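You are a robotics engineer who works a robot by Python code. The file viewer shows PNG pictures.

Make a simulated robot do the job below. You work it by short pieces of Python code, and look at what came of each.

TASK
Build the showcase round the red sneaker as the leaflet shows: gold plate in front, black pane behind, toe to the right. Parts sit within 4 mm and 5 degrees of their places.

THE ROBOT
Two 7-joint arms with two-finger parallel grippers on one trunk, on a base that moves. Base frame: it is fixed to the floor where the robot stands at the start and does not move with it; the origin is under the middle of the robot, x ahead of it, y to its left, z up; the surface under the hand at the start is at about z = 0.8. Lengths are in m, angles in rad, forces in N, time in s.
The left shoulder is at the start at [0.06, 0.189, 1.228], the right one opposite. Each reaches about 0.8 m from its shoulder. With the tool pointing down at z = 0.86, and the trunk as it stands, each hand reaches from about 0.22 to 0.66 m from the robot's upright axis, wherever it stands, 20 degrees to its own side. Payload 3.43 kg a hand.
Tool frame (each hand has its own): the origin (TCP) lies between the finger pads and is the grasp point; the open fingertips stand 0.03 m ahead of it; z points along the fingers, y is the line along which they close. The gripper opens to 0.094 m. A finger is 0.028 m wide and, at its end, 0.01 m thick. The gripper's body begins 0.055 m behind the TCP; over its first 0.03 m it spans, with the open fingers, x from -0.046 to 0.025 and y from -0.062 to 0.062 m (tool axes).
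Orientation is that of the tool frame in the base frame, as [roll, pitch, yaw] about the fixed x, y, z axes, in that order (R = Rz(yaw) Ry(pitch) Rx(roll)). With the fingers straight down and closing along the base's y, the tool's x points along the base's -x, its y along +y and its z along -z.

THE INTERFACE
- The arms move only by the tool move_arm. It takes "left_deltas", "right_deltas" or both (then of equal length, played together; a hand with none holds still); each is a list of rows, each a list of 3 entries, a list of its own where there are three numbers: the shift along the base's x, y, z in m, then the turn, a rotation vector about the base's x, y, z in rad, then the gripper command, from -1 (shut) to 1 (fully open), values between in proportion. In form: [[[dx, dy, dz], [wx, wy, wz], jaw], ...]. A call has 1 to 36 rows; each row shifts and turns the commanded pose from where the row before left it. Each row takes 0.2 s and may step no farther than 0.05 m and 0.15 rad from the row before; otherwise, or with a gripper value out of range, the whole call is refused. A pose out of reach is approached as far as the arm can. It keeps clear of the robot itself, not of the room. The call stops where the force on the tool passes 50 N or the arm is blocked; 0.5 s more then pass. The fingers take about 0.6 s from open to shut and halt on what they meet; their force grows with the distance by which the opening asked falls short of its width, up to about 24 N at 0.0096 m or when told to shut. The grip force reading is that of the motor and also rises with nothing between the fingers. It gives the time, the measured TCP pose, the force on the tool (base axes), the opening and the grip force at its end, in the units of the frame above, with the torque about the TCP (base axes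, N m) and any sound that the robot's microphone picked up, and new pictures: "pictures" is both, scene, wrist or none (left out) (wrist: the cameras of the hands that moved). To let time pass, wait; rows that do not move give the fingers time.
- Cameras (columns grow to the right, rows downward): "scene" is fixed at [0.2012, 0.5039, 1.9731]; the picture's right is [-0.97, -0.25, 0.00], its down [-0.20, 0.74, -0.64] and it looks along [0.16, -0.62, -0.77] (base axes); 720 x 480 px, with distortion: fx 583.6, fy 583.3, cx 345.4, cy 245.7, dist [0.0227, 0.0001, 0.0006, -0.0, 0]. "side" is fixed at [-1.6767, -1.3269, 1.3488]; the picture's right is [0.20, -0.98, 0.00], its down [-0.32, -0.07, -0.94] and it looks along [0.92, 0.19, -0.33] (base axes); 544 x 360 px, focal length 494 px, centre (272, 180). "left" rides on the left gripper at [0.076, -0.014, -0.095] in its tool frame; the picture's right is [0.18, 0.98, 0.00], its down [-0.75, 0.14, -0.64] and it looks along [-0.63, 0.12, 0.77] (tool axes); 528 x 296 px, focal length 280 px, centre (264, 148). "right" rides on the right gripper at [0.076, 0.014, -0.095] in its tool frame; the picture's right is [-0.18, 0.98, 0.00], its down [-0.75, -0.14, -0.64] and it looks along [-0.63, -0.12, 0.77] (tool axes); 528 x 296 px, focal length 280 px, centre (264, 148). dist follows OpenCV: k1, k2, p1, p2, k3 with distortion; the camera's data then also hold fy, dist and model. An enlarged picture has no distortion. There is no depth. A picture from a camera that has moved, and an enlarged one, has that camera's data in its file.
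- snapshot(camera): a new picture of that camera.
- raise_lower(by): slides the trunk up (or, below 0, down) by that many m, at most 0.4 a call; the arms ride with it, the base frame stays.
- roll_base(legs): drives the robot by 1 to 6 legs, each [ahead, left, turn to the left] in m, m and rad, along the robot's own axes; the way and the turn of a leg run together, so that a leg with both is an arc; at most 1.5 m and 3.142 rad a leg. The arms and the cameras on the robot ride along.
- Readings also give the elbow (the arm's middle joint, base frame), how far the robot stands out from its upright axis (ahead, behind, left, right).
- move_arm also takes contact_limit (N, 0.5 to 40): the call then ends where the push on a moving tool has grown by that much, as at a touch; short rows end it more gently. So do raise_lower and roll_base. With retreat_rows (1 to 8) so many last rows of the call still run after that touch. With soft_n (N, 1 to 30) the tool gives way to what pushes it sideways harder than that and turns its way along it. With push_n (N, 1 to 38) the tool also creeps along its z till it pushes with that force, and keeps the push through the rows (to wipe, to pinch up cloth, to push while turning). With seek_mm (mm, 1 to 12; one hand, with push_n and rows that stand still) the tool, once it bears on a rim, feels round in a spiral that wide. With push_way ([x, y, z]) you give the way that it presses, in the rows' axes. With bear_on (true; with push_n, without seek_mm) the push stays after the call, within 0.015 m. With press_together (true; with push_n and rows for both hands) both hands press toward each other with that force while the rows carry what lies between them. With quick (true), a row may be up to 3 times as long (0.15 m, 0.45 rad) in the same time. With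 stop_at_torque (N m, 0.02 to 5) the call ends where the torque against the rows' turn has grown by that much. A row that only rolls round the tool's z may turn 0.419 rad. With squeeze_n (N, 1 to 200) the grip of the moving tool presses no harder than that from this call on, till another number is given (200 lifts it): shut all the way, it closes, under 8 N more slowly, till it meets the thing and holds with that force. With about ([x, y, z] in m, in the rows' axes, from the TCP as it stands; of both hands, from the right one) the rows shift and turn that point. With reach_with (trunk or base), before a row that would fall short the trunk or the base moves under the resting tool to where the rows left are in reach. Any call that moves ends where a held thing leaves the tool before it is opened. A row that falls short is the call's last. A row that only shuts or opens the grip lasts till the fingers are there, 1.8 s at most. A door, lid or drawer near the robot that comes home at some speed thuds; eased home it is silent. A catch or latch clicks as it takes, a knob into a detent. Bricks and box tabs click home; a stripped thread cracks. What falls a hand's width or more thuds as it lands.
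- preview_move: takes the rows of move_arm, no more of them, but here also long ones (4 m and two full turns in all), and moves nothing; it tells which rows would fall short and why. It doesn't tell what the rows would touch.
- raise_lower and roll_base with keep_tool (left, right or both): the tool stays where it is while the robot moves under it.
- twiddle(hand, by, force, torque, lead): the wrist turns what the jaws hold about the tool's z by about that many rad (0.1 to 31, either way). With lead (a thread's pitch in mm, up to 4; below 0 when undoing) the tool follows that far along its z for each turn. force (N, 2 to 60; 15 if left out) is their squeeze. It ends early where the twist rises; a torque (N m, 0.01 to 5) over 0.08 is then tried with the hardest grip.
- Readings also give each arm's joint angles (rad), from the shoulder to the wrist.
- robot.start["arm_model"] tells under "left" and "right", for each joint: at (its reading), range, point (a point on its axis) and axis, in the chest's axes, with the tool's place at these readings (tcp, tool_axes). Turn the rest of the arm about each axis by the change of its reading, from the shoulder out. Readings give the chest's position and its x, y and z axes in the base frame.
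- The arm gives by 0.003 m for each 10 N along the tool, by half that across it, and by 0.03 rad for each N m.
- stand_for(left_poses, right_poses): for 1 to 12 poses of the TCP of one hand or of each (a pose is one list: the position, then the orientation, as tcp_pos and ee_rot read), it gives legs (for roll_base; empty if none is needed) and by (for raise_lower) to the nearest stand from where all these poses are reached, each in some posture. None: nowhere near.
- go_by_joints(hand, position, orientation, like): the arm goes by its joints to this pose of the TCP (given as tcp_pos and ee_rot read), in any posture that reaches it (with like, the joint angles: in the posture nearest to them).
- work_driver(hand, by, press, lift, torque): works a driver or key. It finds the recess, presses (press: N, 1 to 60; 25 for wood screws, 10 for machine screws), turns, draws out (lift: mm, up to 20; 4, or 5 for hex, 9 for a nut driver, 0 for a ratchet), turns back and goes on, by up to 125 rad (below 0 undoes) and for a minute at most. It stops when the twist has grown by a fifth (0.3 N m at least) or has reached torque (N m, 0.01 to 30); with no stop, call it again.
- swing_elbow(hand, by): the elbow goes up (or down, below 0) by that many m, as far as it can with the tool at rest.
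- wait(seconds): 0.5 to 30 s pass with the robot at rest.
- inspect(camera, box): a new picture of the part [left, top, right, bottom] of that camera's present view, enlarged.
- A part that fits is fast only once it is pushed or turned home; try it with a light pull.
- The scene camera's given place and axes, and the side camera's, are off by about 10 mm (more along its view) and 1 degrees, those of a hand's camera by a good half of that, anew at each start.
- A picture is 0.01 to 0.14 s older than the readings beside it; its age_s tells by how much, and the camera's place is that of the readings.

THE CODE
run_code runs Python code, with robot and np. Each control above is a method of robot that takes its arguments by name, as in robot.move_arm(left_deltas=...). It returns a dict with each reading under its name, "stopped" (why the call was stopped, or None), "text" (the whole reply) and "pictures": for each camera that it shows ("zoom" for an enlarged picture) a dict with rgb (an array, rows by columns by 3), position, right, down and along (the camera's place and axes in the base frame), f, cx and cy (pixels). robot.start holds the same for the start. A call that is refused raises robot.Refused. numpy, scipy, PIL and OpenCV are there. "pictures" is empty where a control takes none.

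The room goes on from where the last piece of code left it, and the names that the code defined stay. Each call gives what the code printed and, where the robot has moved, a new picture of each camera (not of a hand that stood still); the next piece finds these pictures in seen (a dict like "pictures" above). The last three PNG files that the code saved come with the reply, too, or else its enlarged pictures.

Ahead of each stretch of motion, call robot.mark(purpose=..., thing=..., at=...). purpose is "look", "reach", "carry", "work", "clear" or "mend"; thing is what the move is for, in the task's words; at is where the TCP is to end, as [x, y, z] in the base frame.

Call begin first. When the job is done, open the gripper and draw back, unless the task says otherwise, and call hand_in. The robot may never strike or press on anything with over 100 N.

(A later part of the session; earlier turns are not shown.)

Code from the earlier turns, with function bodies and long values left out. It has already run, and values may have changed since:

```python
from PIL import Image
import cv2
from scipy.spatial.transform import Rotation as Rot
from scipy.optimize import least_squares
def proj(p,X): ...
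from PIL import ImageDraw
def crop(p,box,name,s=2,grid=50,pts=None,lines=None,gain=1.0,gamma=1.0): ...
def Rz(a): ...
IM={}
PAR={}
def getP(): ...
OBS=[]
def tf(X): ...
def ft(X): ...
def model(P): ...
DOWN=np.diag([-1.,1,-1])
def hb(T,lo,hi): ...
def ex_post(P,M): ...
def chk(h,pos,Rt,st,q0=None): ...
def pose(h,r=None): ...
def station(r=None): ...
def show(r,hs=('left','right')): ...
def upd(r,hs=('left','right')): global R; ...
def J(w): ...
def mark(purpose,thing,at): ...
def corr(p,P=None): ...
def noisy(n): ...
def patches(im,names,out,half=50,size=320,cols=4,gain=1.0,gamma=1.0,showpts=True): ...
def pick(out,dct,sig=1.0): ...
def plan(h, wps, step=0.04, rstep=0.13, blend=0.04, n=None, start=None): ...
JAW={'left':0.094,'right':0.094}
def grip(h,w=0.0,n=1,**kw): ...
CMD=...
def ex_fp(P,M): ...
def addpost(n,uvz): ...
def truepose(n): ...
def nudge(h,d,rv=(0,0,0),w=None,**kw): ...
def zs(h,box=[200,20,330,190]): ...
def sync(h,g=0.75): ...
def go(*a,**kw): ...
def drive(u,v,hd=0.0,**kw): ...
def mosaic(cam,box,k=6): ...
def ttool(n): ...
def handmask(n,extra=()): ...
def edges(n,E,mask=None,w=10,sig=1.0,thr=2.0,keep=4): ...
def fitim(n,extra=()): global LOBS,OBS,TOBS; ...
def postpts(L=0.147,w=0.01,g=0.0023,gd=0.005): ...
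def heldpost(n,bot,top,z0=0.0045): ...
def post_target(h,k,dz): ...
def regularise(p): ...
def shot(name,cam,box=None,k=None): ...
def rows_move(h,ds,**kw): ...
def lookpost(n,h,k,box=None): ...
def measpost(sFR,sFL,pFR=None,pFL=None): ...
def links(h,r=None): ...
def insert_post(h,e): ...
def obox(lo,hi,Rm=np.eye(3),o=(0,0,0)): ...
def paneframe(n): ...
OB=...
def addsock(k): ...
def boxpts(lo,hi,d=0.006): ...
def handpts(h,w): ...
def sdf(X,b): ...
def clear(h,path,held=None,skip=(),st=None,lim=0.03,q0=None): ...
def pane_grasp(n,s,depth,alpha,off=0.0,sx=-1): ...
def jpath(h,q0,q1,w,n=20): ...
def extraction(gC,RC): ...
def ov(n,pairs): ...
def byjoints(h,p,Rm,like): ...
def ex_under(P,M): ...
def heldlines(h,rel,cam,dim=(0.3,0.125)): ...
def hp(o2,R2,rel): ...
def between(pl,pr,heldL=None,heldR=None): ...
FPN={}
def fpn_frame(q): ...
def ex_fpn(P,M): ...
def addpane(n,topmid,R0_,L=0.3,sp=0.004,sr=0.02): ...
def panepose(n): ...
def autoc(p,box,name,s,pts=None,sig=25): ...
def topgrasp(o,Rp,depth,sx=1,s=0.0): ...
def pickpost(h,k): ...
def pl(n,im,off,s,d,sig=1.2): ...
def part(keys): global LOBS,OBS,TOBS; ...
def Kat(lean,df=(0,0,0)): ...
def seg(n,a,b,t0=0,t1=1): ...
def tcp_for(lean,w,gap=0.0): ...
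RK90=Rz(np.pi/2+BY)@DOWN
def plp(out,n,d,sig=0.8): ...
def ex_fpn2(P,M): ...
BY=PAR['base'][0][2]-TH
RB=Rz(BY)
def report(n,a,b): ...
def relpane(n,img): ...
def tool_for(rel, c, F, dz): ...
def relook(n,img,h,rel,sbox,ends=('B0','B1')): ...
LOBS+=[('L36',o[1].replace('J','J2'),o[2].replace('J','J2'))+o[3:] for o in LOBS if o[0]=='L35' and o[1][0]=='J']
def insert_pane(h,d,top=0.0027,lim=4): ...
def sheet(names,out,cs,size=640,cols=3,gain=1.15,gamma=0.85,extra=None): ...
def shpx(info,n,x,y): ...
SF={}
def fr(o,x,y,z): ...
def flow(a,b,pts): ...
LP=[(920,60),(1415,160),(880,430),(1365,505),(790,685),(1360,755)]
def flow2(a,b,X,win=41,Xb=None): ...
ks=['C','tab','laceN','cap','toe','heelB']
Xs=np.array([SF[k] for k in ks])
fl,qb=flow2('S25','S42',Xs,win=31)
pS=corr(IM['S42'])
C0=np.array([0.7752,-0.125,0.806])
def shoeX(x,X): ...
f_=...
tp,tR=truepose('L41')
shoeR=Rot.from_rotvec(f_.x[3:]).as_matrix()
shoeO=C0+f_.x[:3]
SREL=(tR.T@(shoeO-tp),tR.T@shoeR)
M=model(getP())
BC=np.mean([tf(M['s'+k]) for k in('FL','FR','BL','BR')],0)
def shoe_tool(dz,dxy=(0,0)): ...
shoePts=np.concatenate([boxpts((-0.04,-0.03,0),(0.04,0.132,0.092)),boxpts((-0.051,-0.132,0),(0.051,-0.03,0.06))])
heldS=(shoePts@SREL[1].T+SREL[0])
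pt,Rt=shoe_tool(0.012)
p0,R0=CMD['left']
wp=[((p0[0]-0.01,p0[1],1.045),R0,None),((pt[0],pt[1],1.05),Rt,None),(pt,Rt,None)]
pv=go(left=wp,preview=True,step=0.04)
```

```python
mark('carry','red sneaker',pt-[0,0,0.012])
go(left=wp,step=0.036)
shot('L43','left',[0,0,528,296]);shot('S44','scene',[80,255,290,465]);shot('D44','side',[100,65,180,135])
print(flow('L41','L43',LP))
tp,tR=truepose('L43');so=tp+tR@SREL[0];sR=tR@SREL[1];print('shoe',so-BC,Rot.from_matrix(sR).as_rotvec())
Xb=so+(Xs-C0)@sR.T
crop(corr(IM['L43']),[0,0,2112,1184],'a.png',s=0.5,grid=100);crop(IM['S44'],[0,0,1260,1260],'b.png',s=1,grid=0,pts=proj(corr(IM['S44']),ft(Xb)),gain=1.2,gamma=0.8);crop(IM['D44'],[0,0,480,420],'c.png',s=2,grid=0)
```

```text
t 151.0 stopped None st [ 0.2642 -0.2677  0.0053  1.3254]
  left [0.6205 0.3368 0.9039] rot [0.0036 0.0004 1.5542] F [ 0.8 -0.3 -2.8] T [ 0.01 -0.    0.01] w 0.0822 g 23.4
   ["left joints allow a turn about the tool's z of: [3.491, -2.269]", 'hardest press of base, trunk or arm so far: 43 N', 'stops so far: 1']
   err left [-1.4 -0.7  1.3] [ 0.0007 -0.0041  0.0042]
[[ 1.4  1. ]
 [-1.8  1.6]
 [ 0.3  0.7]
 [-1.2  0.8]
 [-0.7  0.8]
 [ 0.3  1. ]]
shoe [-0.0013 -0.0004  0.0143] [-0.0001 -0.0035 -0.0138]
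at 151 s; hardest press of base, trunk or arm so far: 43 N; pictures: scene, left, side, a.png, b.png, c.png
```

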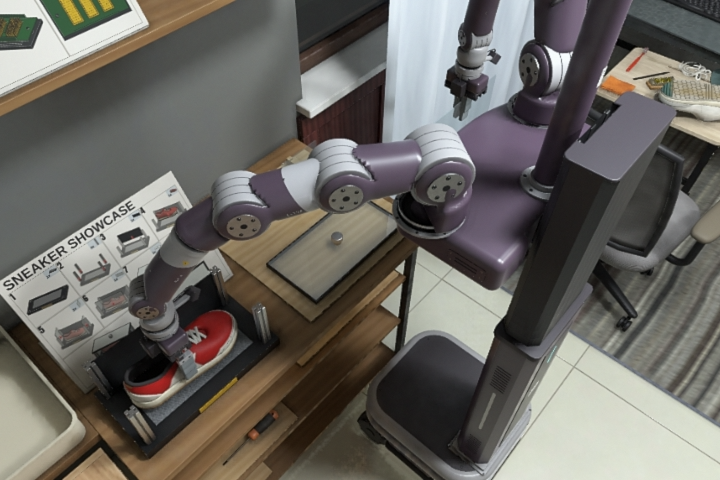

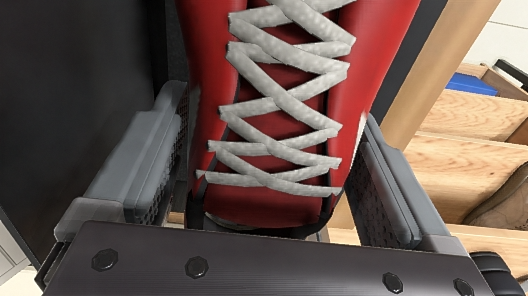

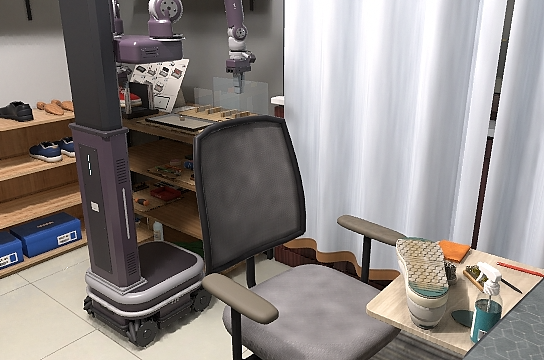

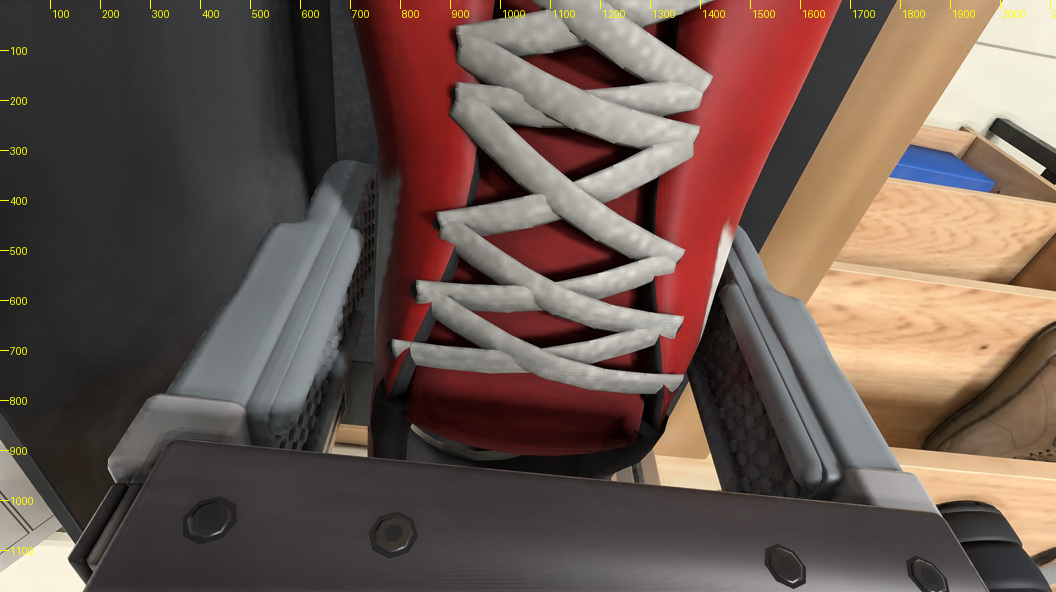

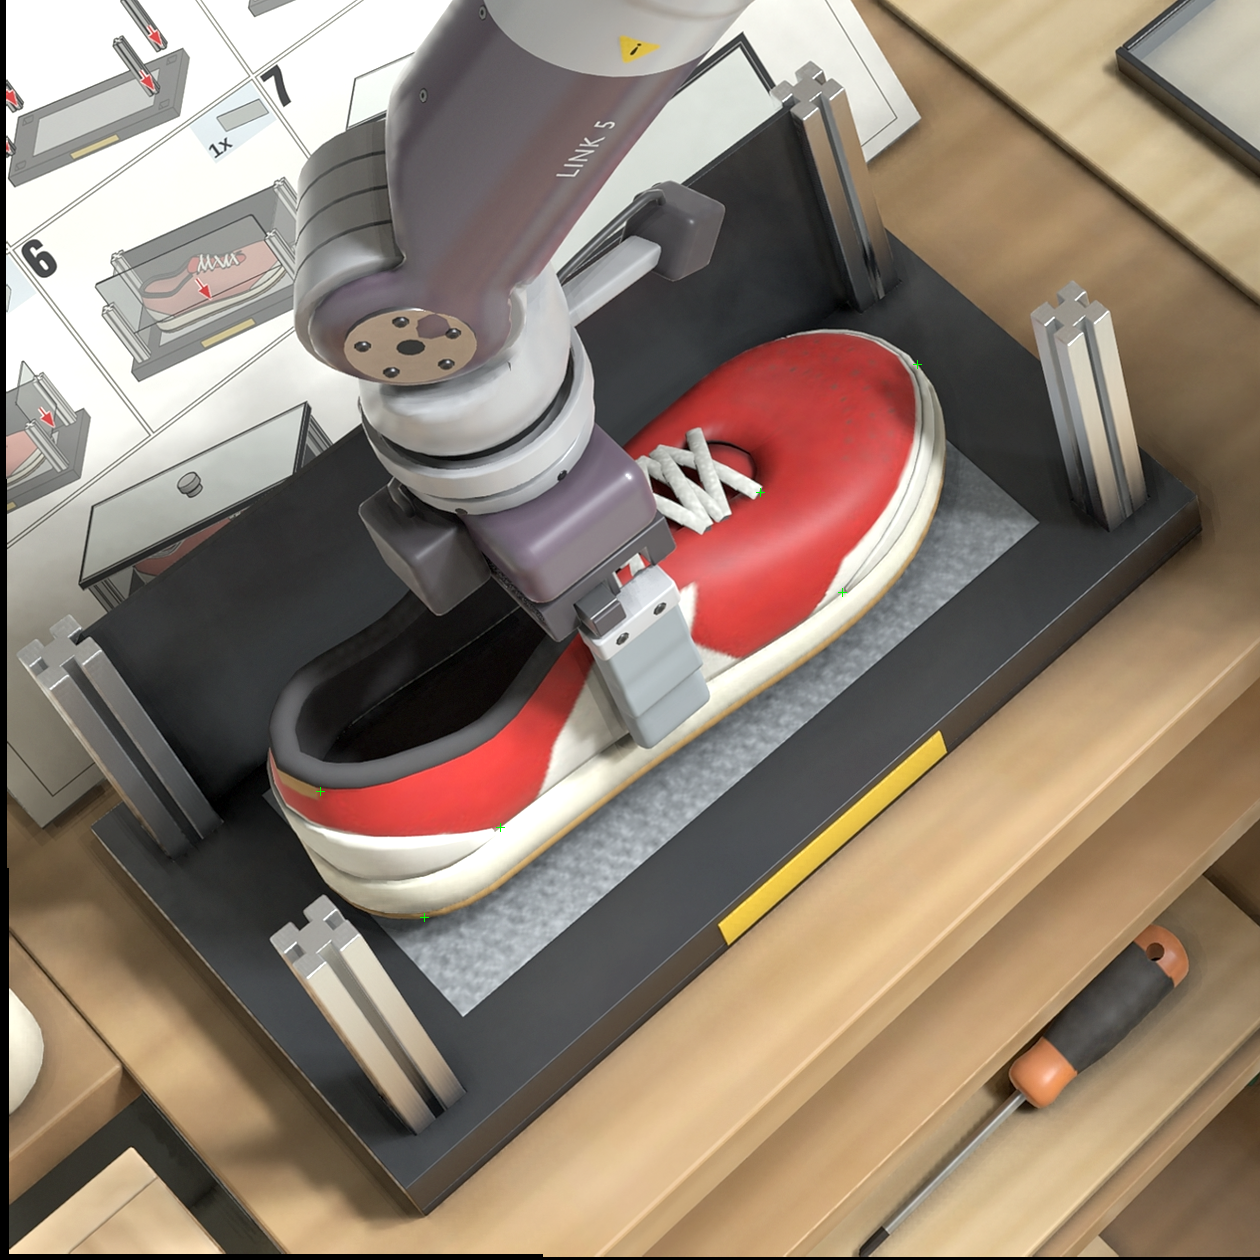

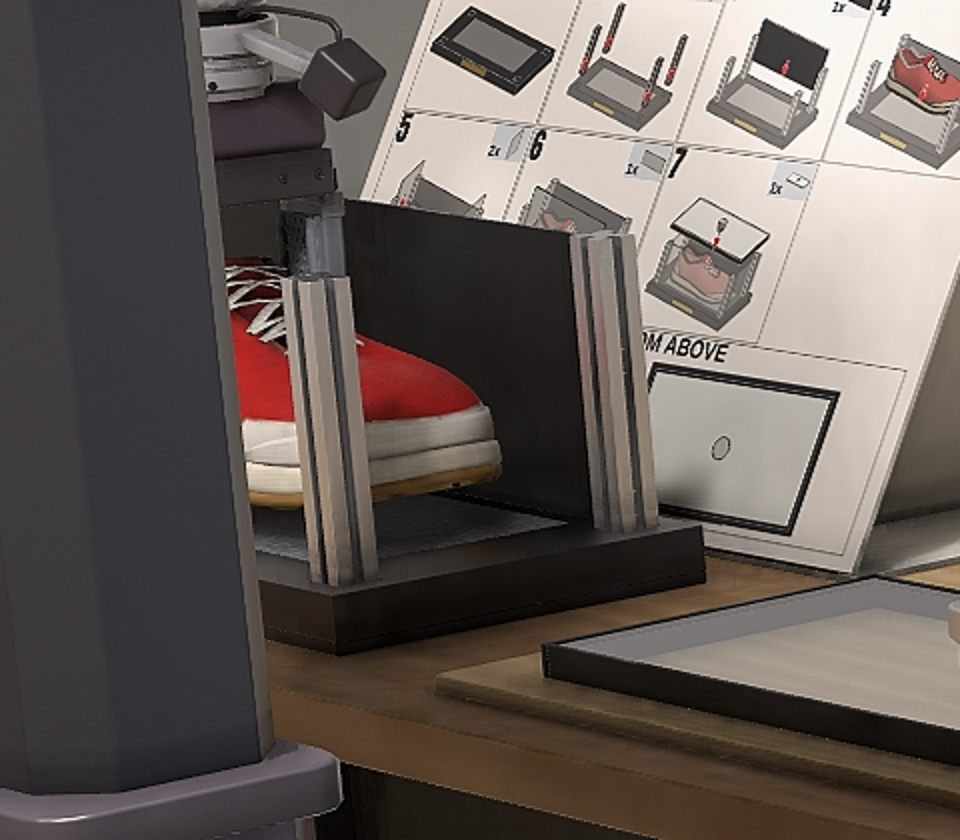

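```python
rows_move('left',[[0.0008,0.0002,-0.006],[0.0002,0.0,-0.005],[0,0,-0.002],[0,0,-0.0015],[0,0,-0.0015]],contact_limit=3.5)
shot('S45','scene',[110,290,250,420]);shot('L44','left',[0,0,528,230])
tp,tR=truepose('L44');so=tp+tR@SREL[0];sR=tR@SREL[1];print('shoe',so-BC,Rot.from_matrix(sR).as_rotvec(),flow('L41','L44',LP))
crop(IM['S45'],[0,0,840,780],'b.png',s=1.3,grid=0,pts=proj(corr(IM['S45']),ft(so+(Xs-C0)@sR.T)),gain=1.2,gamma=0.8)
```

```text
t 152.3 stopped None st [ 0.2641 -0.2679  0.0053  1.3255]
  left [0.6219 0.3377 0.8883] rot [0.0036 0.0004 1.5542] F [ 0.5  0.6 -1. ] T [-0.05  0.04  0.  ] w 0.0822 g 24.8
   ["left joints allow a turn about the tool's z of: [3.491, -2.269]", 'hardest press of base, trunk or arm so far: 43 N', 'stops so far: 1']
Traceback (most recent call last):
  File "code110", line 3, in <module>
    tp,tR=truepose('L44');so=tp+tR@SREL[0];sR=tR@SREL[1];print('shoe',so-BC,Rot.from_matrix(sR).as_rotvec(),flow('L41','L44',LP))
                                                                                                            ~~~~^^^^^^^^^^^^^^^^
  File "code106", line 6, in flow
    q_,st_,er_=cv2.calcOpticalFlowPyrLK(A,B,np.array(pts,np.float32).reshape(-1,1,2),None,winSize=(61,61),maxLevel=3)
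               ~~~~~~~~~~~~~~~~~~~~~~~~^^^^^^^^^^^^^^^^^^^^^^^^^^^^^^^^^^^^^^^^^^^^^^^^^^^^^^^^^^^^^^^^^^^^^^^^^^^^^^
cv2.error: OpenCV(4.12.0) /io/opencv/modules/video/src/lkpyramid.cpp:1415: error: (-215:Assertion failed) prevPyr[level * lvlStep1].size() == nextPyr[level * lvlStep2].size() in function 'calc'
at 152 s; hardest press of base, trunk or arm so far: 43 N; pictures: scene, left, side, 969_zoom.png, 970_zoom.png, 971_zoom.png
```

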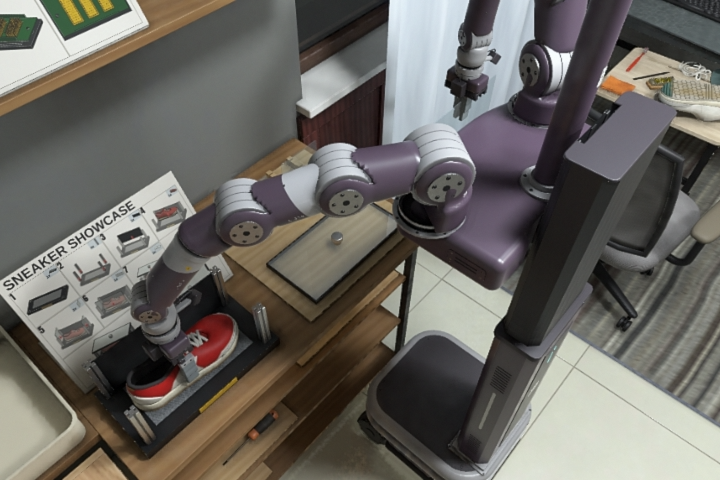

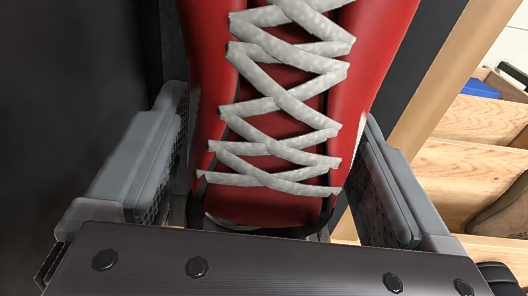

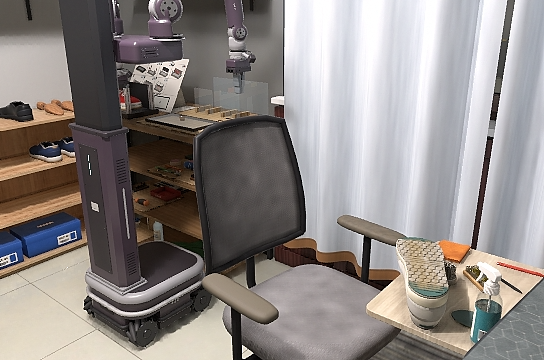

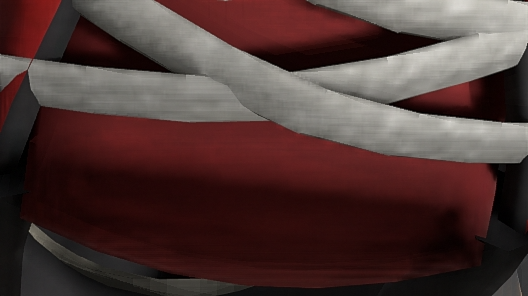

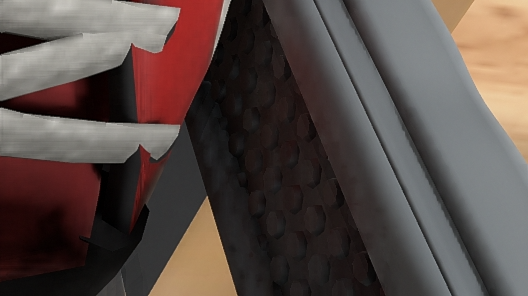

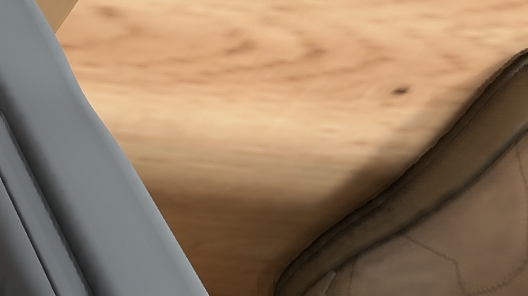

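```python
print('shoe',so-BC,Rot.from_matrix(sR).as_rotvec())
crop(IM['S45'],[0,0,840,780],'b.png',s=1.2,grid=0,pts=proj(corr(IM['S45']),ft(so+(Xs-C0)@sR.T)),gain=1.2,gamma=0.8)
print([k for k in PAR if not k.startswith('n_')]);print(PAR['plen'][0]);print(list(FPN))
print({k:tf(v).round(4) for k,v in M.items() if k.startswith('e1') or k.startswith('e2')})
print([(o[0],o[1]) for o in OBS if o[1][:2] in('e1','e2')],set((o[0],o[1],o[2]) for o in LOBS if o[1][:2] in('e1','e2')))
```

```text
shoe [-0.      0.0001 -0.0014] [-0.0005 -0.0037 -0.0134]
['ct_scene', 'cr_scene', 'ct_side', 'cr_side', 'ct_left', 'cr_left', 'ct_right', 'cr_right', 'zt', 'base', 'bdim', 'sock', 'mat', 'lid', 'ldim', 'board', 'zb', 'hold', 'hdim', 'tipw', 'X_e2TR', 'X_e1TR', 'X_e1TL', 'X_gTR', 'X_gBR', 'B_bdFR', 'B_bdFL', 'pane_c', 'pane_k', 'pdim', 'post_FL', 'post_FR', 'post_BL', 'post_BR', 'pw', 'fp_q', 'fpn_H', 'fpn_K', 'fp_tFL', 'fp_tFR', 'fp_tBL', 'fp_tBR', 'fpn_J', 'plen', 'fpn_J2']
[0.298  0.133  0.1244]
['H', 'K', 'J', 'J2']
{'e2TR': array([ 0.8482, -0.3167,  0.9325]), 'e1TR': array([ 0.8466, -0.1342,  0.9328]), 'e1TL': array([ 0.8467, -0.0004,  0.9331])}
[('MS', 'e2TR'), ('MS', 'e1TR'), ('MS', 'e1TL'), ('MD', 'e1TL'), ('MD', 'e1TR'), ('MD', 'e2TR')] set()
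at 152 s; hardest press of base, trunk or arm so far: 43 N; pictures: b.png
```

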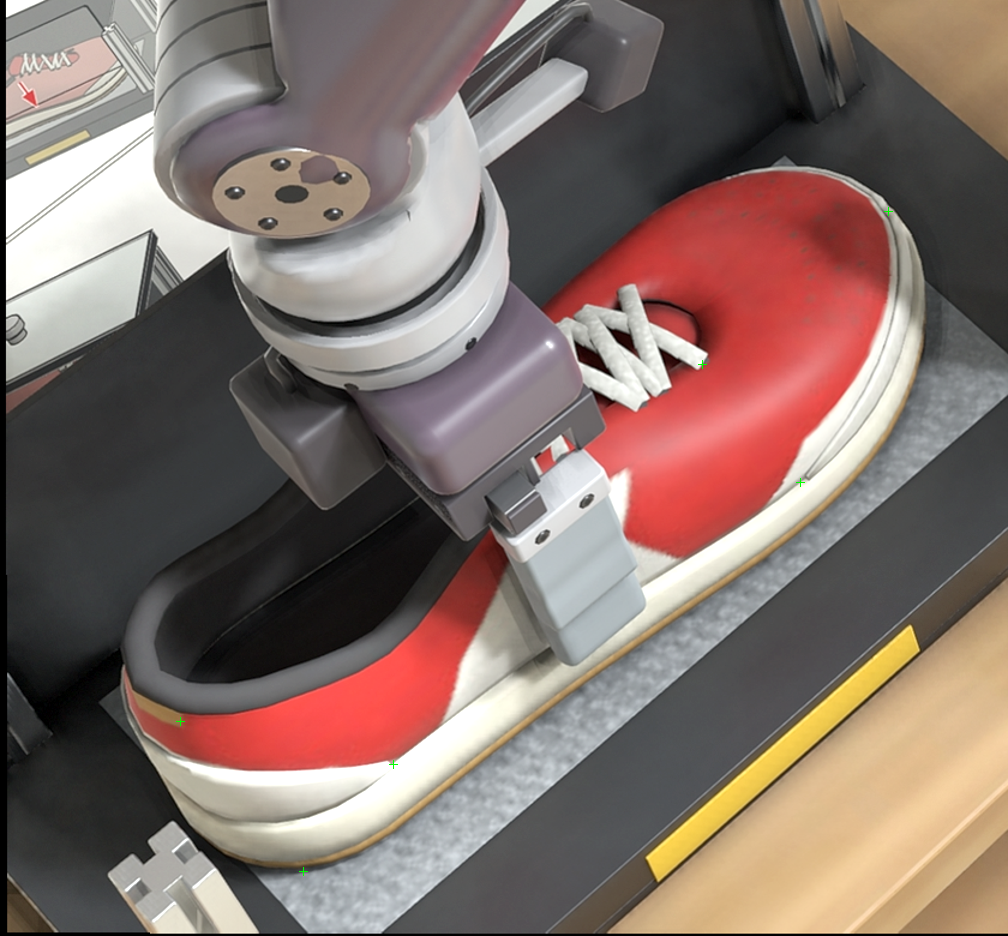

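```python
FE=Rz(0.009)@np.array([[0,-1,0],[1,0,0],[0,0,1.]])
addpane('U1',(0.8467,-0.0673,0.933),FE,L=0.134,sp=0.002,sr=0.02)
addpane('U2',(0.8482,-0.2505,0.933),FE,L=0.134,sp=0.002,sr=0.02)
shot('S46','scene',[205,120,330,245]);shot('D46','side',[195,75,265,125])
def panelines(n,im,out,s=1,box=None,gain=1.2,gamma=0.8,ns=None):
    p=corr(IM[im]);M=model(getP());L_=[];P_=[]
    for n_ in ([n] if isinstance(n,str) else n):
        for sd in 'pm':
            q_=proj(p,np.array([M[n_+e+sd] for e in('T0','T1','B1','B0')]))
            for i in range(4):
                P_+=list(np.linspace(q_[i],q_[(i+1)%4],9))
    H_,W_=p['rgb'].shape[:2];box=box or [0,0,W_,H_];crop(p,box,out,s=s,grid=0,gain=gain,gamma=gamma)
    im_=Image.open(out);d=ImageDraw.Draw(im_)
    for u,v in P_:
        x,y=(u-box[0])*s,(v-box[1])*s;d.ellipse([x-1,y-1,x+1,y+1],fill=(0,255,0))
    im_.save(out)
panelines(['U1','U2'],'S46','a.png',s=1.8);panelines(['U1','U2'],'D46','b.png',s=3);panelines(['U1'],'L42','c.png',s=1.3,box=[0,0,900,900])
```

```text
at 152 s; hardest press of base, trunk or arm so far: 43 N; pictures: a.png, b.png, c.png
```

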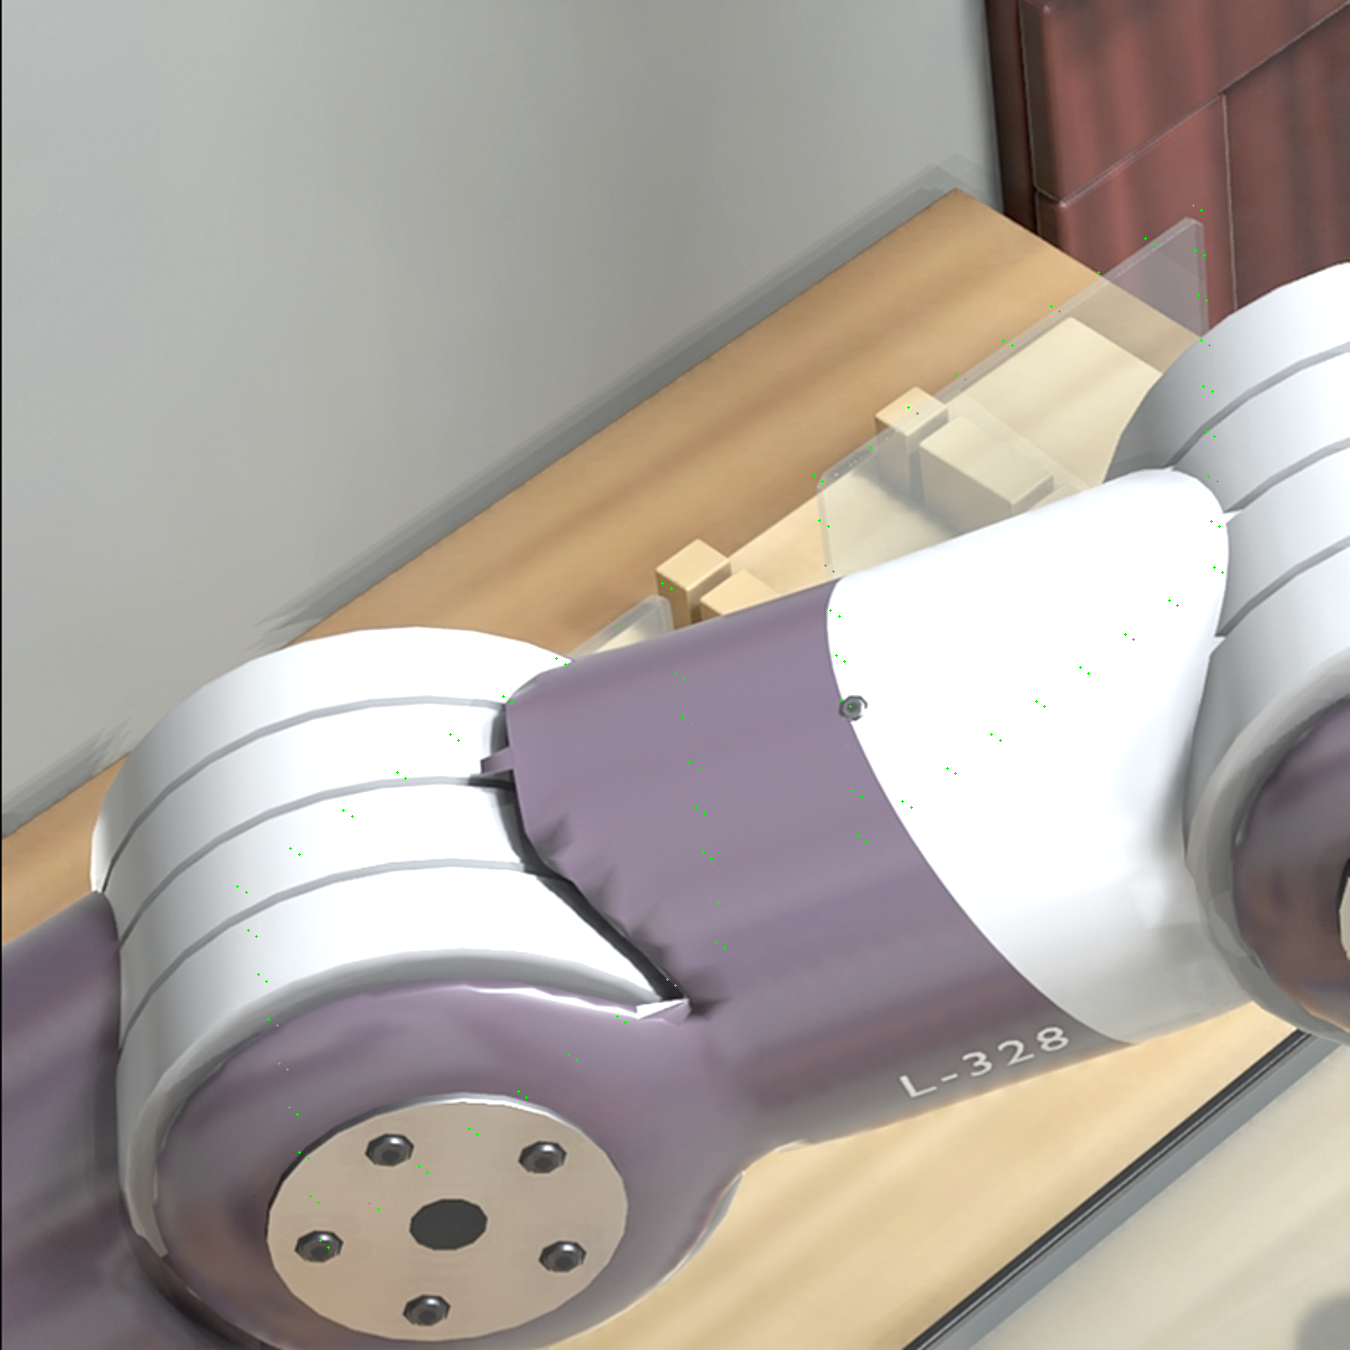

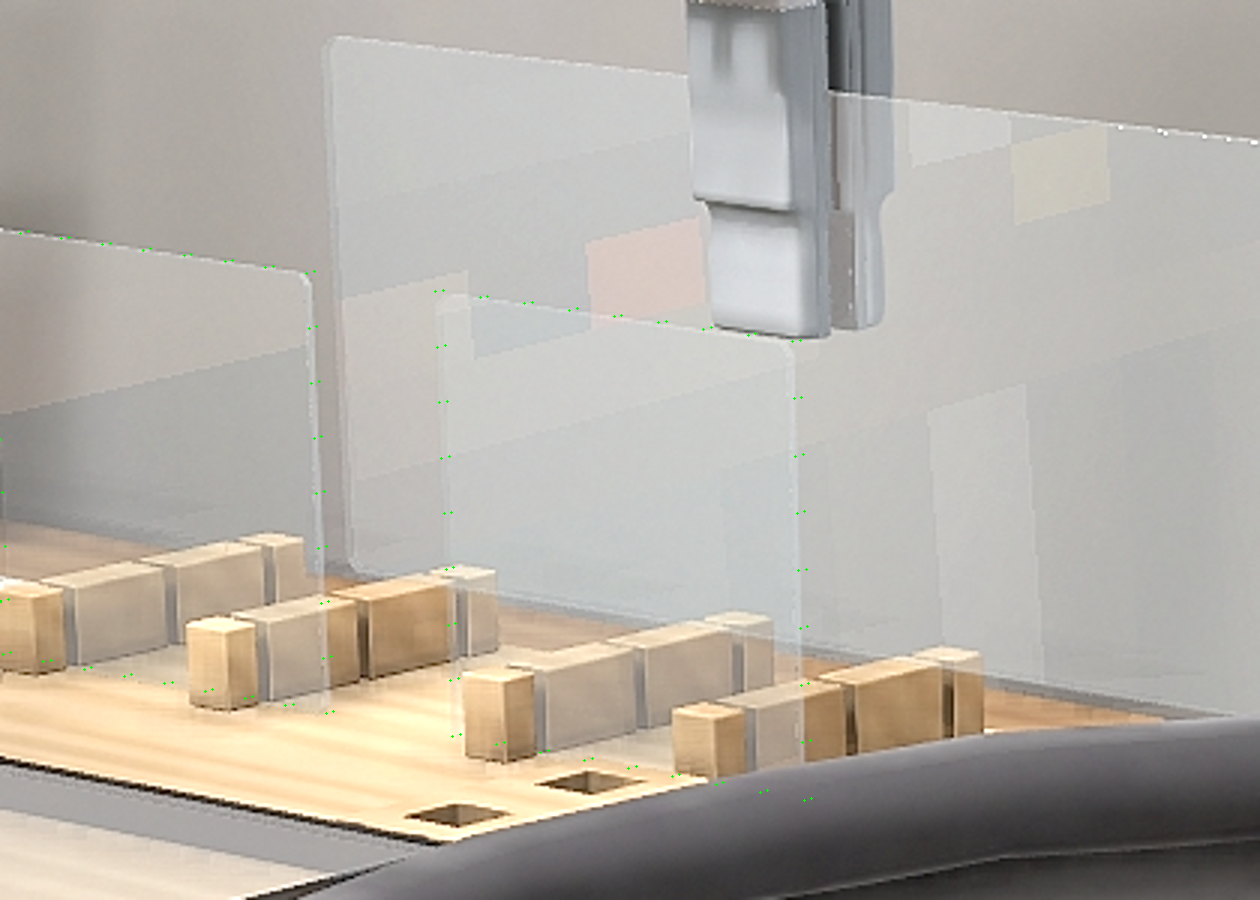

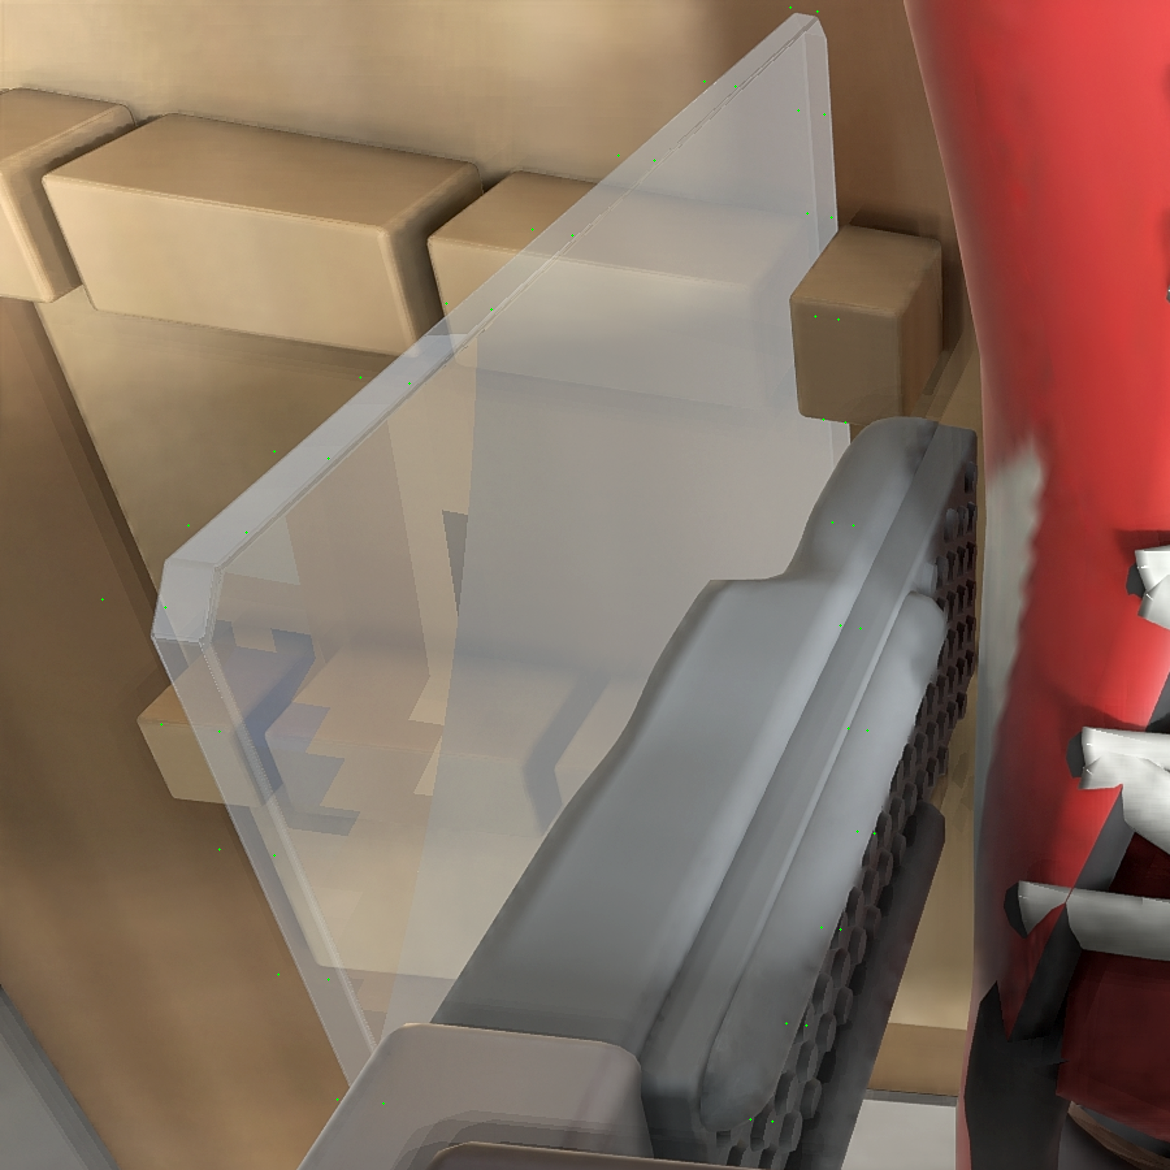

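```python
pl('U1','L42',(0,0),1.3,{'T0m-B0m':[(170,556),(400,356),(600,184),(790,16)],'T0p-B0p':[(222,567),(480,332),(700,125)],'T0m-T1m':[(155,640),(250,865),(345,1080)],'T0p-T1p':[(205,645),(290,848),(370,1040)],'B0p-B1p':[(828,60),(836,220)]},sig=2)
pl('U2','D46',(0,0),3,{'T0-T1':[(560,309),(760,337)],'T0m-B0m':[(795,400),(802,600)],'T1p-B1p':[(438,340),(446,520)]},sig=1)
pl('U1','D46',(0,0),3,{'T0-T1':[(60,238),(280,268)],'T0m-B0m':[(315,320),(324,560)]},sig=1)
pl('U2','S46',(0,0),1.8,{'T0m-T1m':[(850,457),(1100,277),(1170,229)],'T0p-B0p':[(1204,240),(1208,320)],'T1m-B1m':[(820,510),(825,565)]},sig=0.8)
part(['fpn_U1','fpn_U2','n_L42'])
for n in('U1','U2'): print(n,panepose(n)[0],Rot.from_matrix(panepose(n)[1]@FE.T).as_rotvec())
print(PAR['plen'])
OB['shoe']=obox((-0.051,-0.132,0.825),(0.051,0.132,0.917),RB,(BC[0],BC[1],0))
o2,R2=panepose('U2');g2=np.array([o2[0],o2[1],0.909]);RG=Rz(0.009)@RK90
M=model(getP());cR=(tf(M['tFR'])+tf(M['tBR']))/2;RE=Rz(BY)@DOWN
p0,R0=CMD['left'];JAW0=JAW['left'];JAW['left']=0.094
wp=[(p0+[0,0,0.125],R0,0.094),(g2+[0,0,0.10],RG,0.03),(g2,RG,0.03),(g2+[0,0,0.06],RG,0.007),(cR+[0,-0.1,0.135],RE,0.007),(cR+[0,0,0.11],RE,0.007),(cR+[0,0,-0.022],RE,0.007)]
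pv=go(left=wp[:3],preview=True,step=0.048);JAW['left']=JAW0
qs=clear('left',pv['left'][1],skip=('shoe',));print(np.array(qs).round(2))
pa=plan('left',wp[3:],start=(g2,RG))[1];qs=clear('left',[(a,b,0.007) for a,b,c in pa],q0=qs[-1]);print(np.array(qs).round(2))
```

```text
n_L42 [ 0.      0.      0.0003 -0.     -0.0001  0.    ] +- [0.0005 0.0004 0.0005 0.001  0.001  0.001 ]
fpn_U1 [ 0.8465 -0.0673  0.9326  0.0029 -0.0008 -0.0072] +- [0.0008 0.0007 0.0007 0.0039 0.0034 0.006 ]
fpn_U2 [ 0.8471 -0.2499  0.9324 -0.0014 -0.0131 -0.0017] +- [0.0004 0.0004 0.0005 0.0064 0.0122 0.0037]
rms 1.2190119905992163 []
U1 [ 0.8465 -0.0673  0.9326] [ 0.0029 -0.0008 -0.0072]
U2 [ 0.8471 -0.2499  0.9324] [-0.0014 -0.0131 -0.0017]
[array([0.298 , 0.133 , 0.1244]), array([0.299 , 0.133 , 0.1245]), array([0.002, 0.003, 0.001])]
19 every row is in reach
left ik err 1.8 mm q end [-0.32  1.84 -0.21  0.55 -0.    0.96  1.89] {'hand/black': (7, 0), 'hand/E2': (10, 17)}
[[ 0.94  1.51  0.    0.97 -0.01  0.66  0.62]
 [ 0.94  1.37 -0.    1.11 -0.01  0.67  0.62]
 [ 0.92  1.25 -0.01  1.22 -0.01  0.68  0.63]
 [ 0.86  1.14  0.07  1.31 -0.01  0.62  0.69]
 [ 0.77  1.07  0.11  1.41 -0.01  0.55  0.78]
 [ 0.68  1.02  0.15  1.49 -0.01  0.49  0.88]
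 [ 0.58  0.99  0.17  1.54 -0.01  0.45  0.98]
 [ 0.47  0.97  0.19  1.56 -0.01  0.42  1.09]
 [ 0.36  0.96  0.2   1.57 -0.01  0.42  1.2 ]
 [ 0.25  0.97  0.2   1.56 -0.01  0.43  1.31]
 [ 0.14  0.99  0.18  1.53 -0.    0.45  1.42]
 [ 0.04  1.02  0.17  1.47 -0.    0.49  1.52]
 [-0.06  1.06  0.14  1.39 -0.    0.55  1.62]
 [-0.14  1.13  0.11  1.28 -0.    0.63  1.71]
 [-0.23  1.21  0.07  1.14 -0.    0.72  1.79]
 [-0.29  1.34  0.    0.97 -0.    0.84  1.86]
 [-0.32  1.48 -0.02  0.78 -0.    0.9   1.89]
 [-0.32  1.69 -0.09  0.61 -0.    0.93  1.89]
 [-0.32  1.84 -0.21  0.55 -0.    0.96  1.89]]
left ik err 0.0 mm q end [ 0.67  1.04  0.4   1.51 -0.01  0.2  -0.68] {'hand/E2': (-2, 0.5), 'hand/shoe': (8, 19)}
[[-0.32  1.73 -0.17  0.67 -0.    0.93  1.89]
 [-0.32  1.57 -0.16  0.87 -0.    0.86  1.88]
 [-0.29  1.39 -0.05  1.05 -0.    0.75  1.72]
 [-0.25  1.27 -0.    1.23 -0.    0.65  1.56]
 [-0.21  1.17  0.04  1.37 -0.    0.57  1.39]
 [-0.16  1.08  0.08  1.49 -0.    0.5   1.22]
 [-0.11  1.    0.12  1.59 -0.    0.44  1.04]
 [-0.06  0.92  0.16  1.67 -0.    0.39  0.86]
 [ 0.01  0.84  0.2   1.75 -0.    0.35  0.67]
 [ 0.07  0.78  0.23  1.82 -0.    0.32  0.48]
 [ 0.14  0.7   0.28  1.86 -0.    0.3   0.28]
 [ 0.22  0.63  0.32  1.9  -0.    0.29  0.08]
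 [ 0.3   0.57  0.36  1.92 -0.    0.29 -0.13]
 [ 0.39  0.52  0.38  1.94 -0.    0.29 -0.35]
 [ 0.49  0.54  0.37  1.92 -0.    0.31 -0.5 ]
 [ 0.58  0.6   0.36  1.85 -0.    0.34 -0.59]
 [ 0.65  0.69  0.33  1.78 -0.    0.35 -0.66]
 [ 0.67  0.77  0.36  1.7  -0.01  0.31 -0.68]
 [ 0.67  0.88  0.38  1.63 -0.01  0.25 -0.68]
 [ 0.67  0.99  0.39  1.56 -0.01  0.21 -0.68]
 [ 0.67  1.04  0.4   1.51 -0.01  0.2  -0.68]]
at 152 s; hardest press of base, trunk or arm so far: 43 N; pictures: scene, side
```

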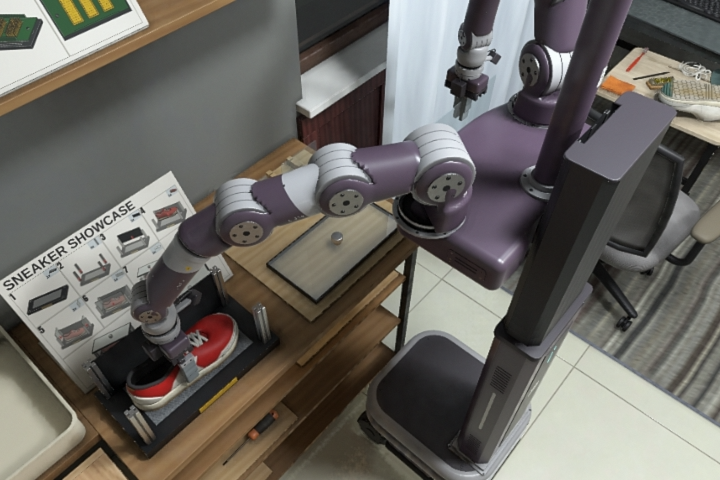

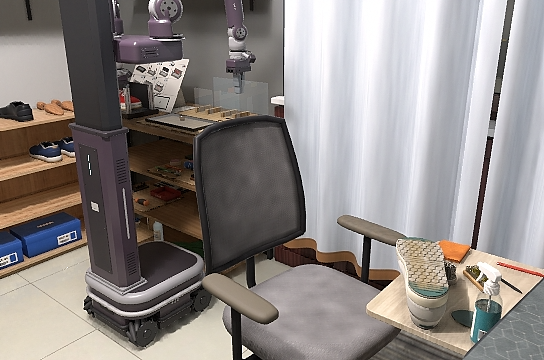

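```python
p0,R0=CMD['left']
mark('clear','red sneaker',p0+[0,0,0.125])
grip('left',0.094)
mark('reach','clear end pane',g2)
g2=np.array([0.8473,-0.250,0.910])
go(left=[(p0+[0,0,0.15],R0,0.094),(g2+[0,0,0.125],RG,0.032),(g2,RG,0.032)],step=0.046)
shot('L47','left',[0,0,528,230]);shot('S47','scene',[80,255,290,465]);shot('S48','scene',[260,110,340,210])
panelines('U2','L47','a.png',s=0.7)
crop(IM['S47'],[0,0,1260,1260],'b.png',s=1,grid=0,pts=proj(corr(IM['S47']),ft(np.array([BC[0],BC[1],0.825])+(np.array(list(SF.values()))-C0)@Rz(BY-0.007).T)),gain=1.2,gamma=0.8)
panelines('U2','S48','c.png',s=1.6)
```

```text
t 152.9 stopped None st [ 0.2639 -0.2681  0.0053  1.3255]
  left [0.6208 0.3374 0.8878] rot [0.0036 0.0051 1.5552] F [-0.1 -0.9  0.6] T [ 0.01 -0.   -0.02] w 0.0937 g 0.1
   ["left joints allow a turn about the tool's z of: [3.491, -2.269]", 'hardest press of base, trunk or arm so far: 43 N', 'stops so far: 1']
t 158.4 stopped None st [ 0.264  -0.2696  0.0053  1.3257]
  left [ 0.8475 -0.251   0.9095] rot [-0.0013  0.0003  1.5682] F [-0.3 -0.   0.1] T [ 0.01  0.   -0.01] w 0.0321 g 0.1
   ["left joints allow a turn about the tool's z of: [4.887, -1.047]", 'hardest press of base, trunk or arm so far: 43 N', 'stops so far: 1']
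   err left [ 0.2 -1.  -0.5] [-0.001  -0.0006 -0.0019]
at 158 s; hardest press of base, trunk or arm so far: 43 N; pictures: scene, left, side, a.png, b.png, c.png
```

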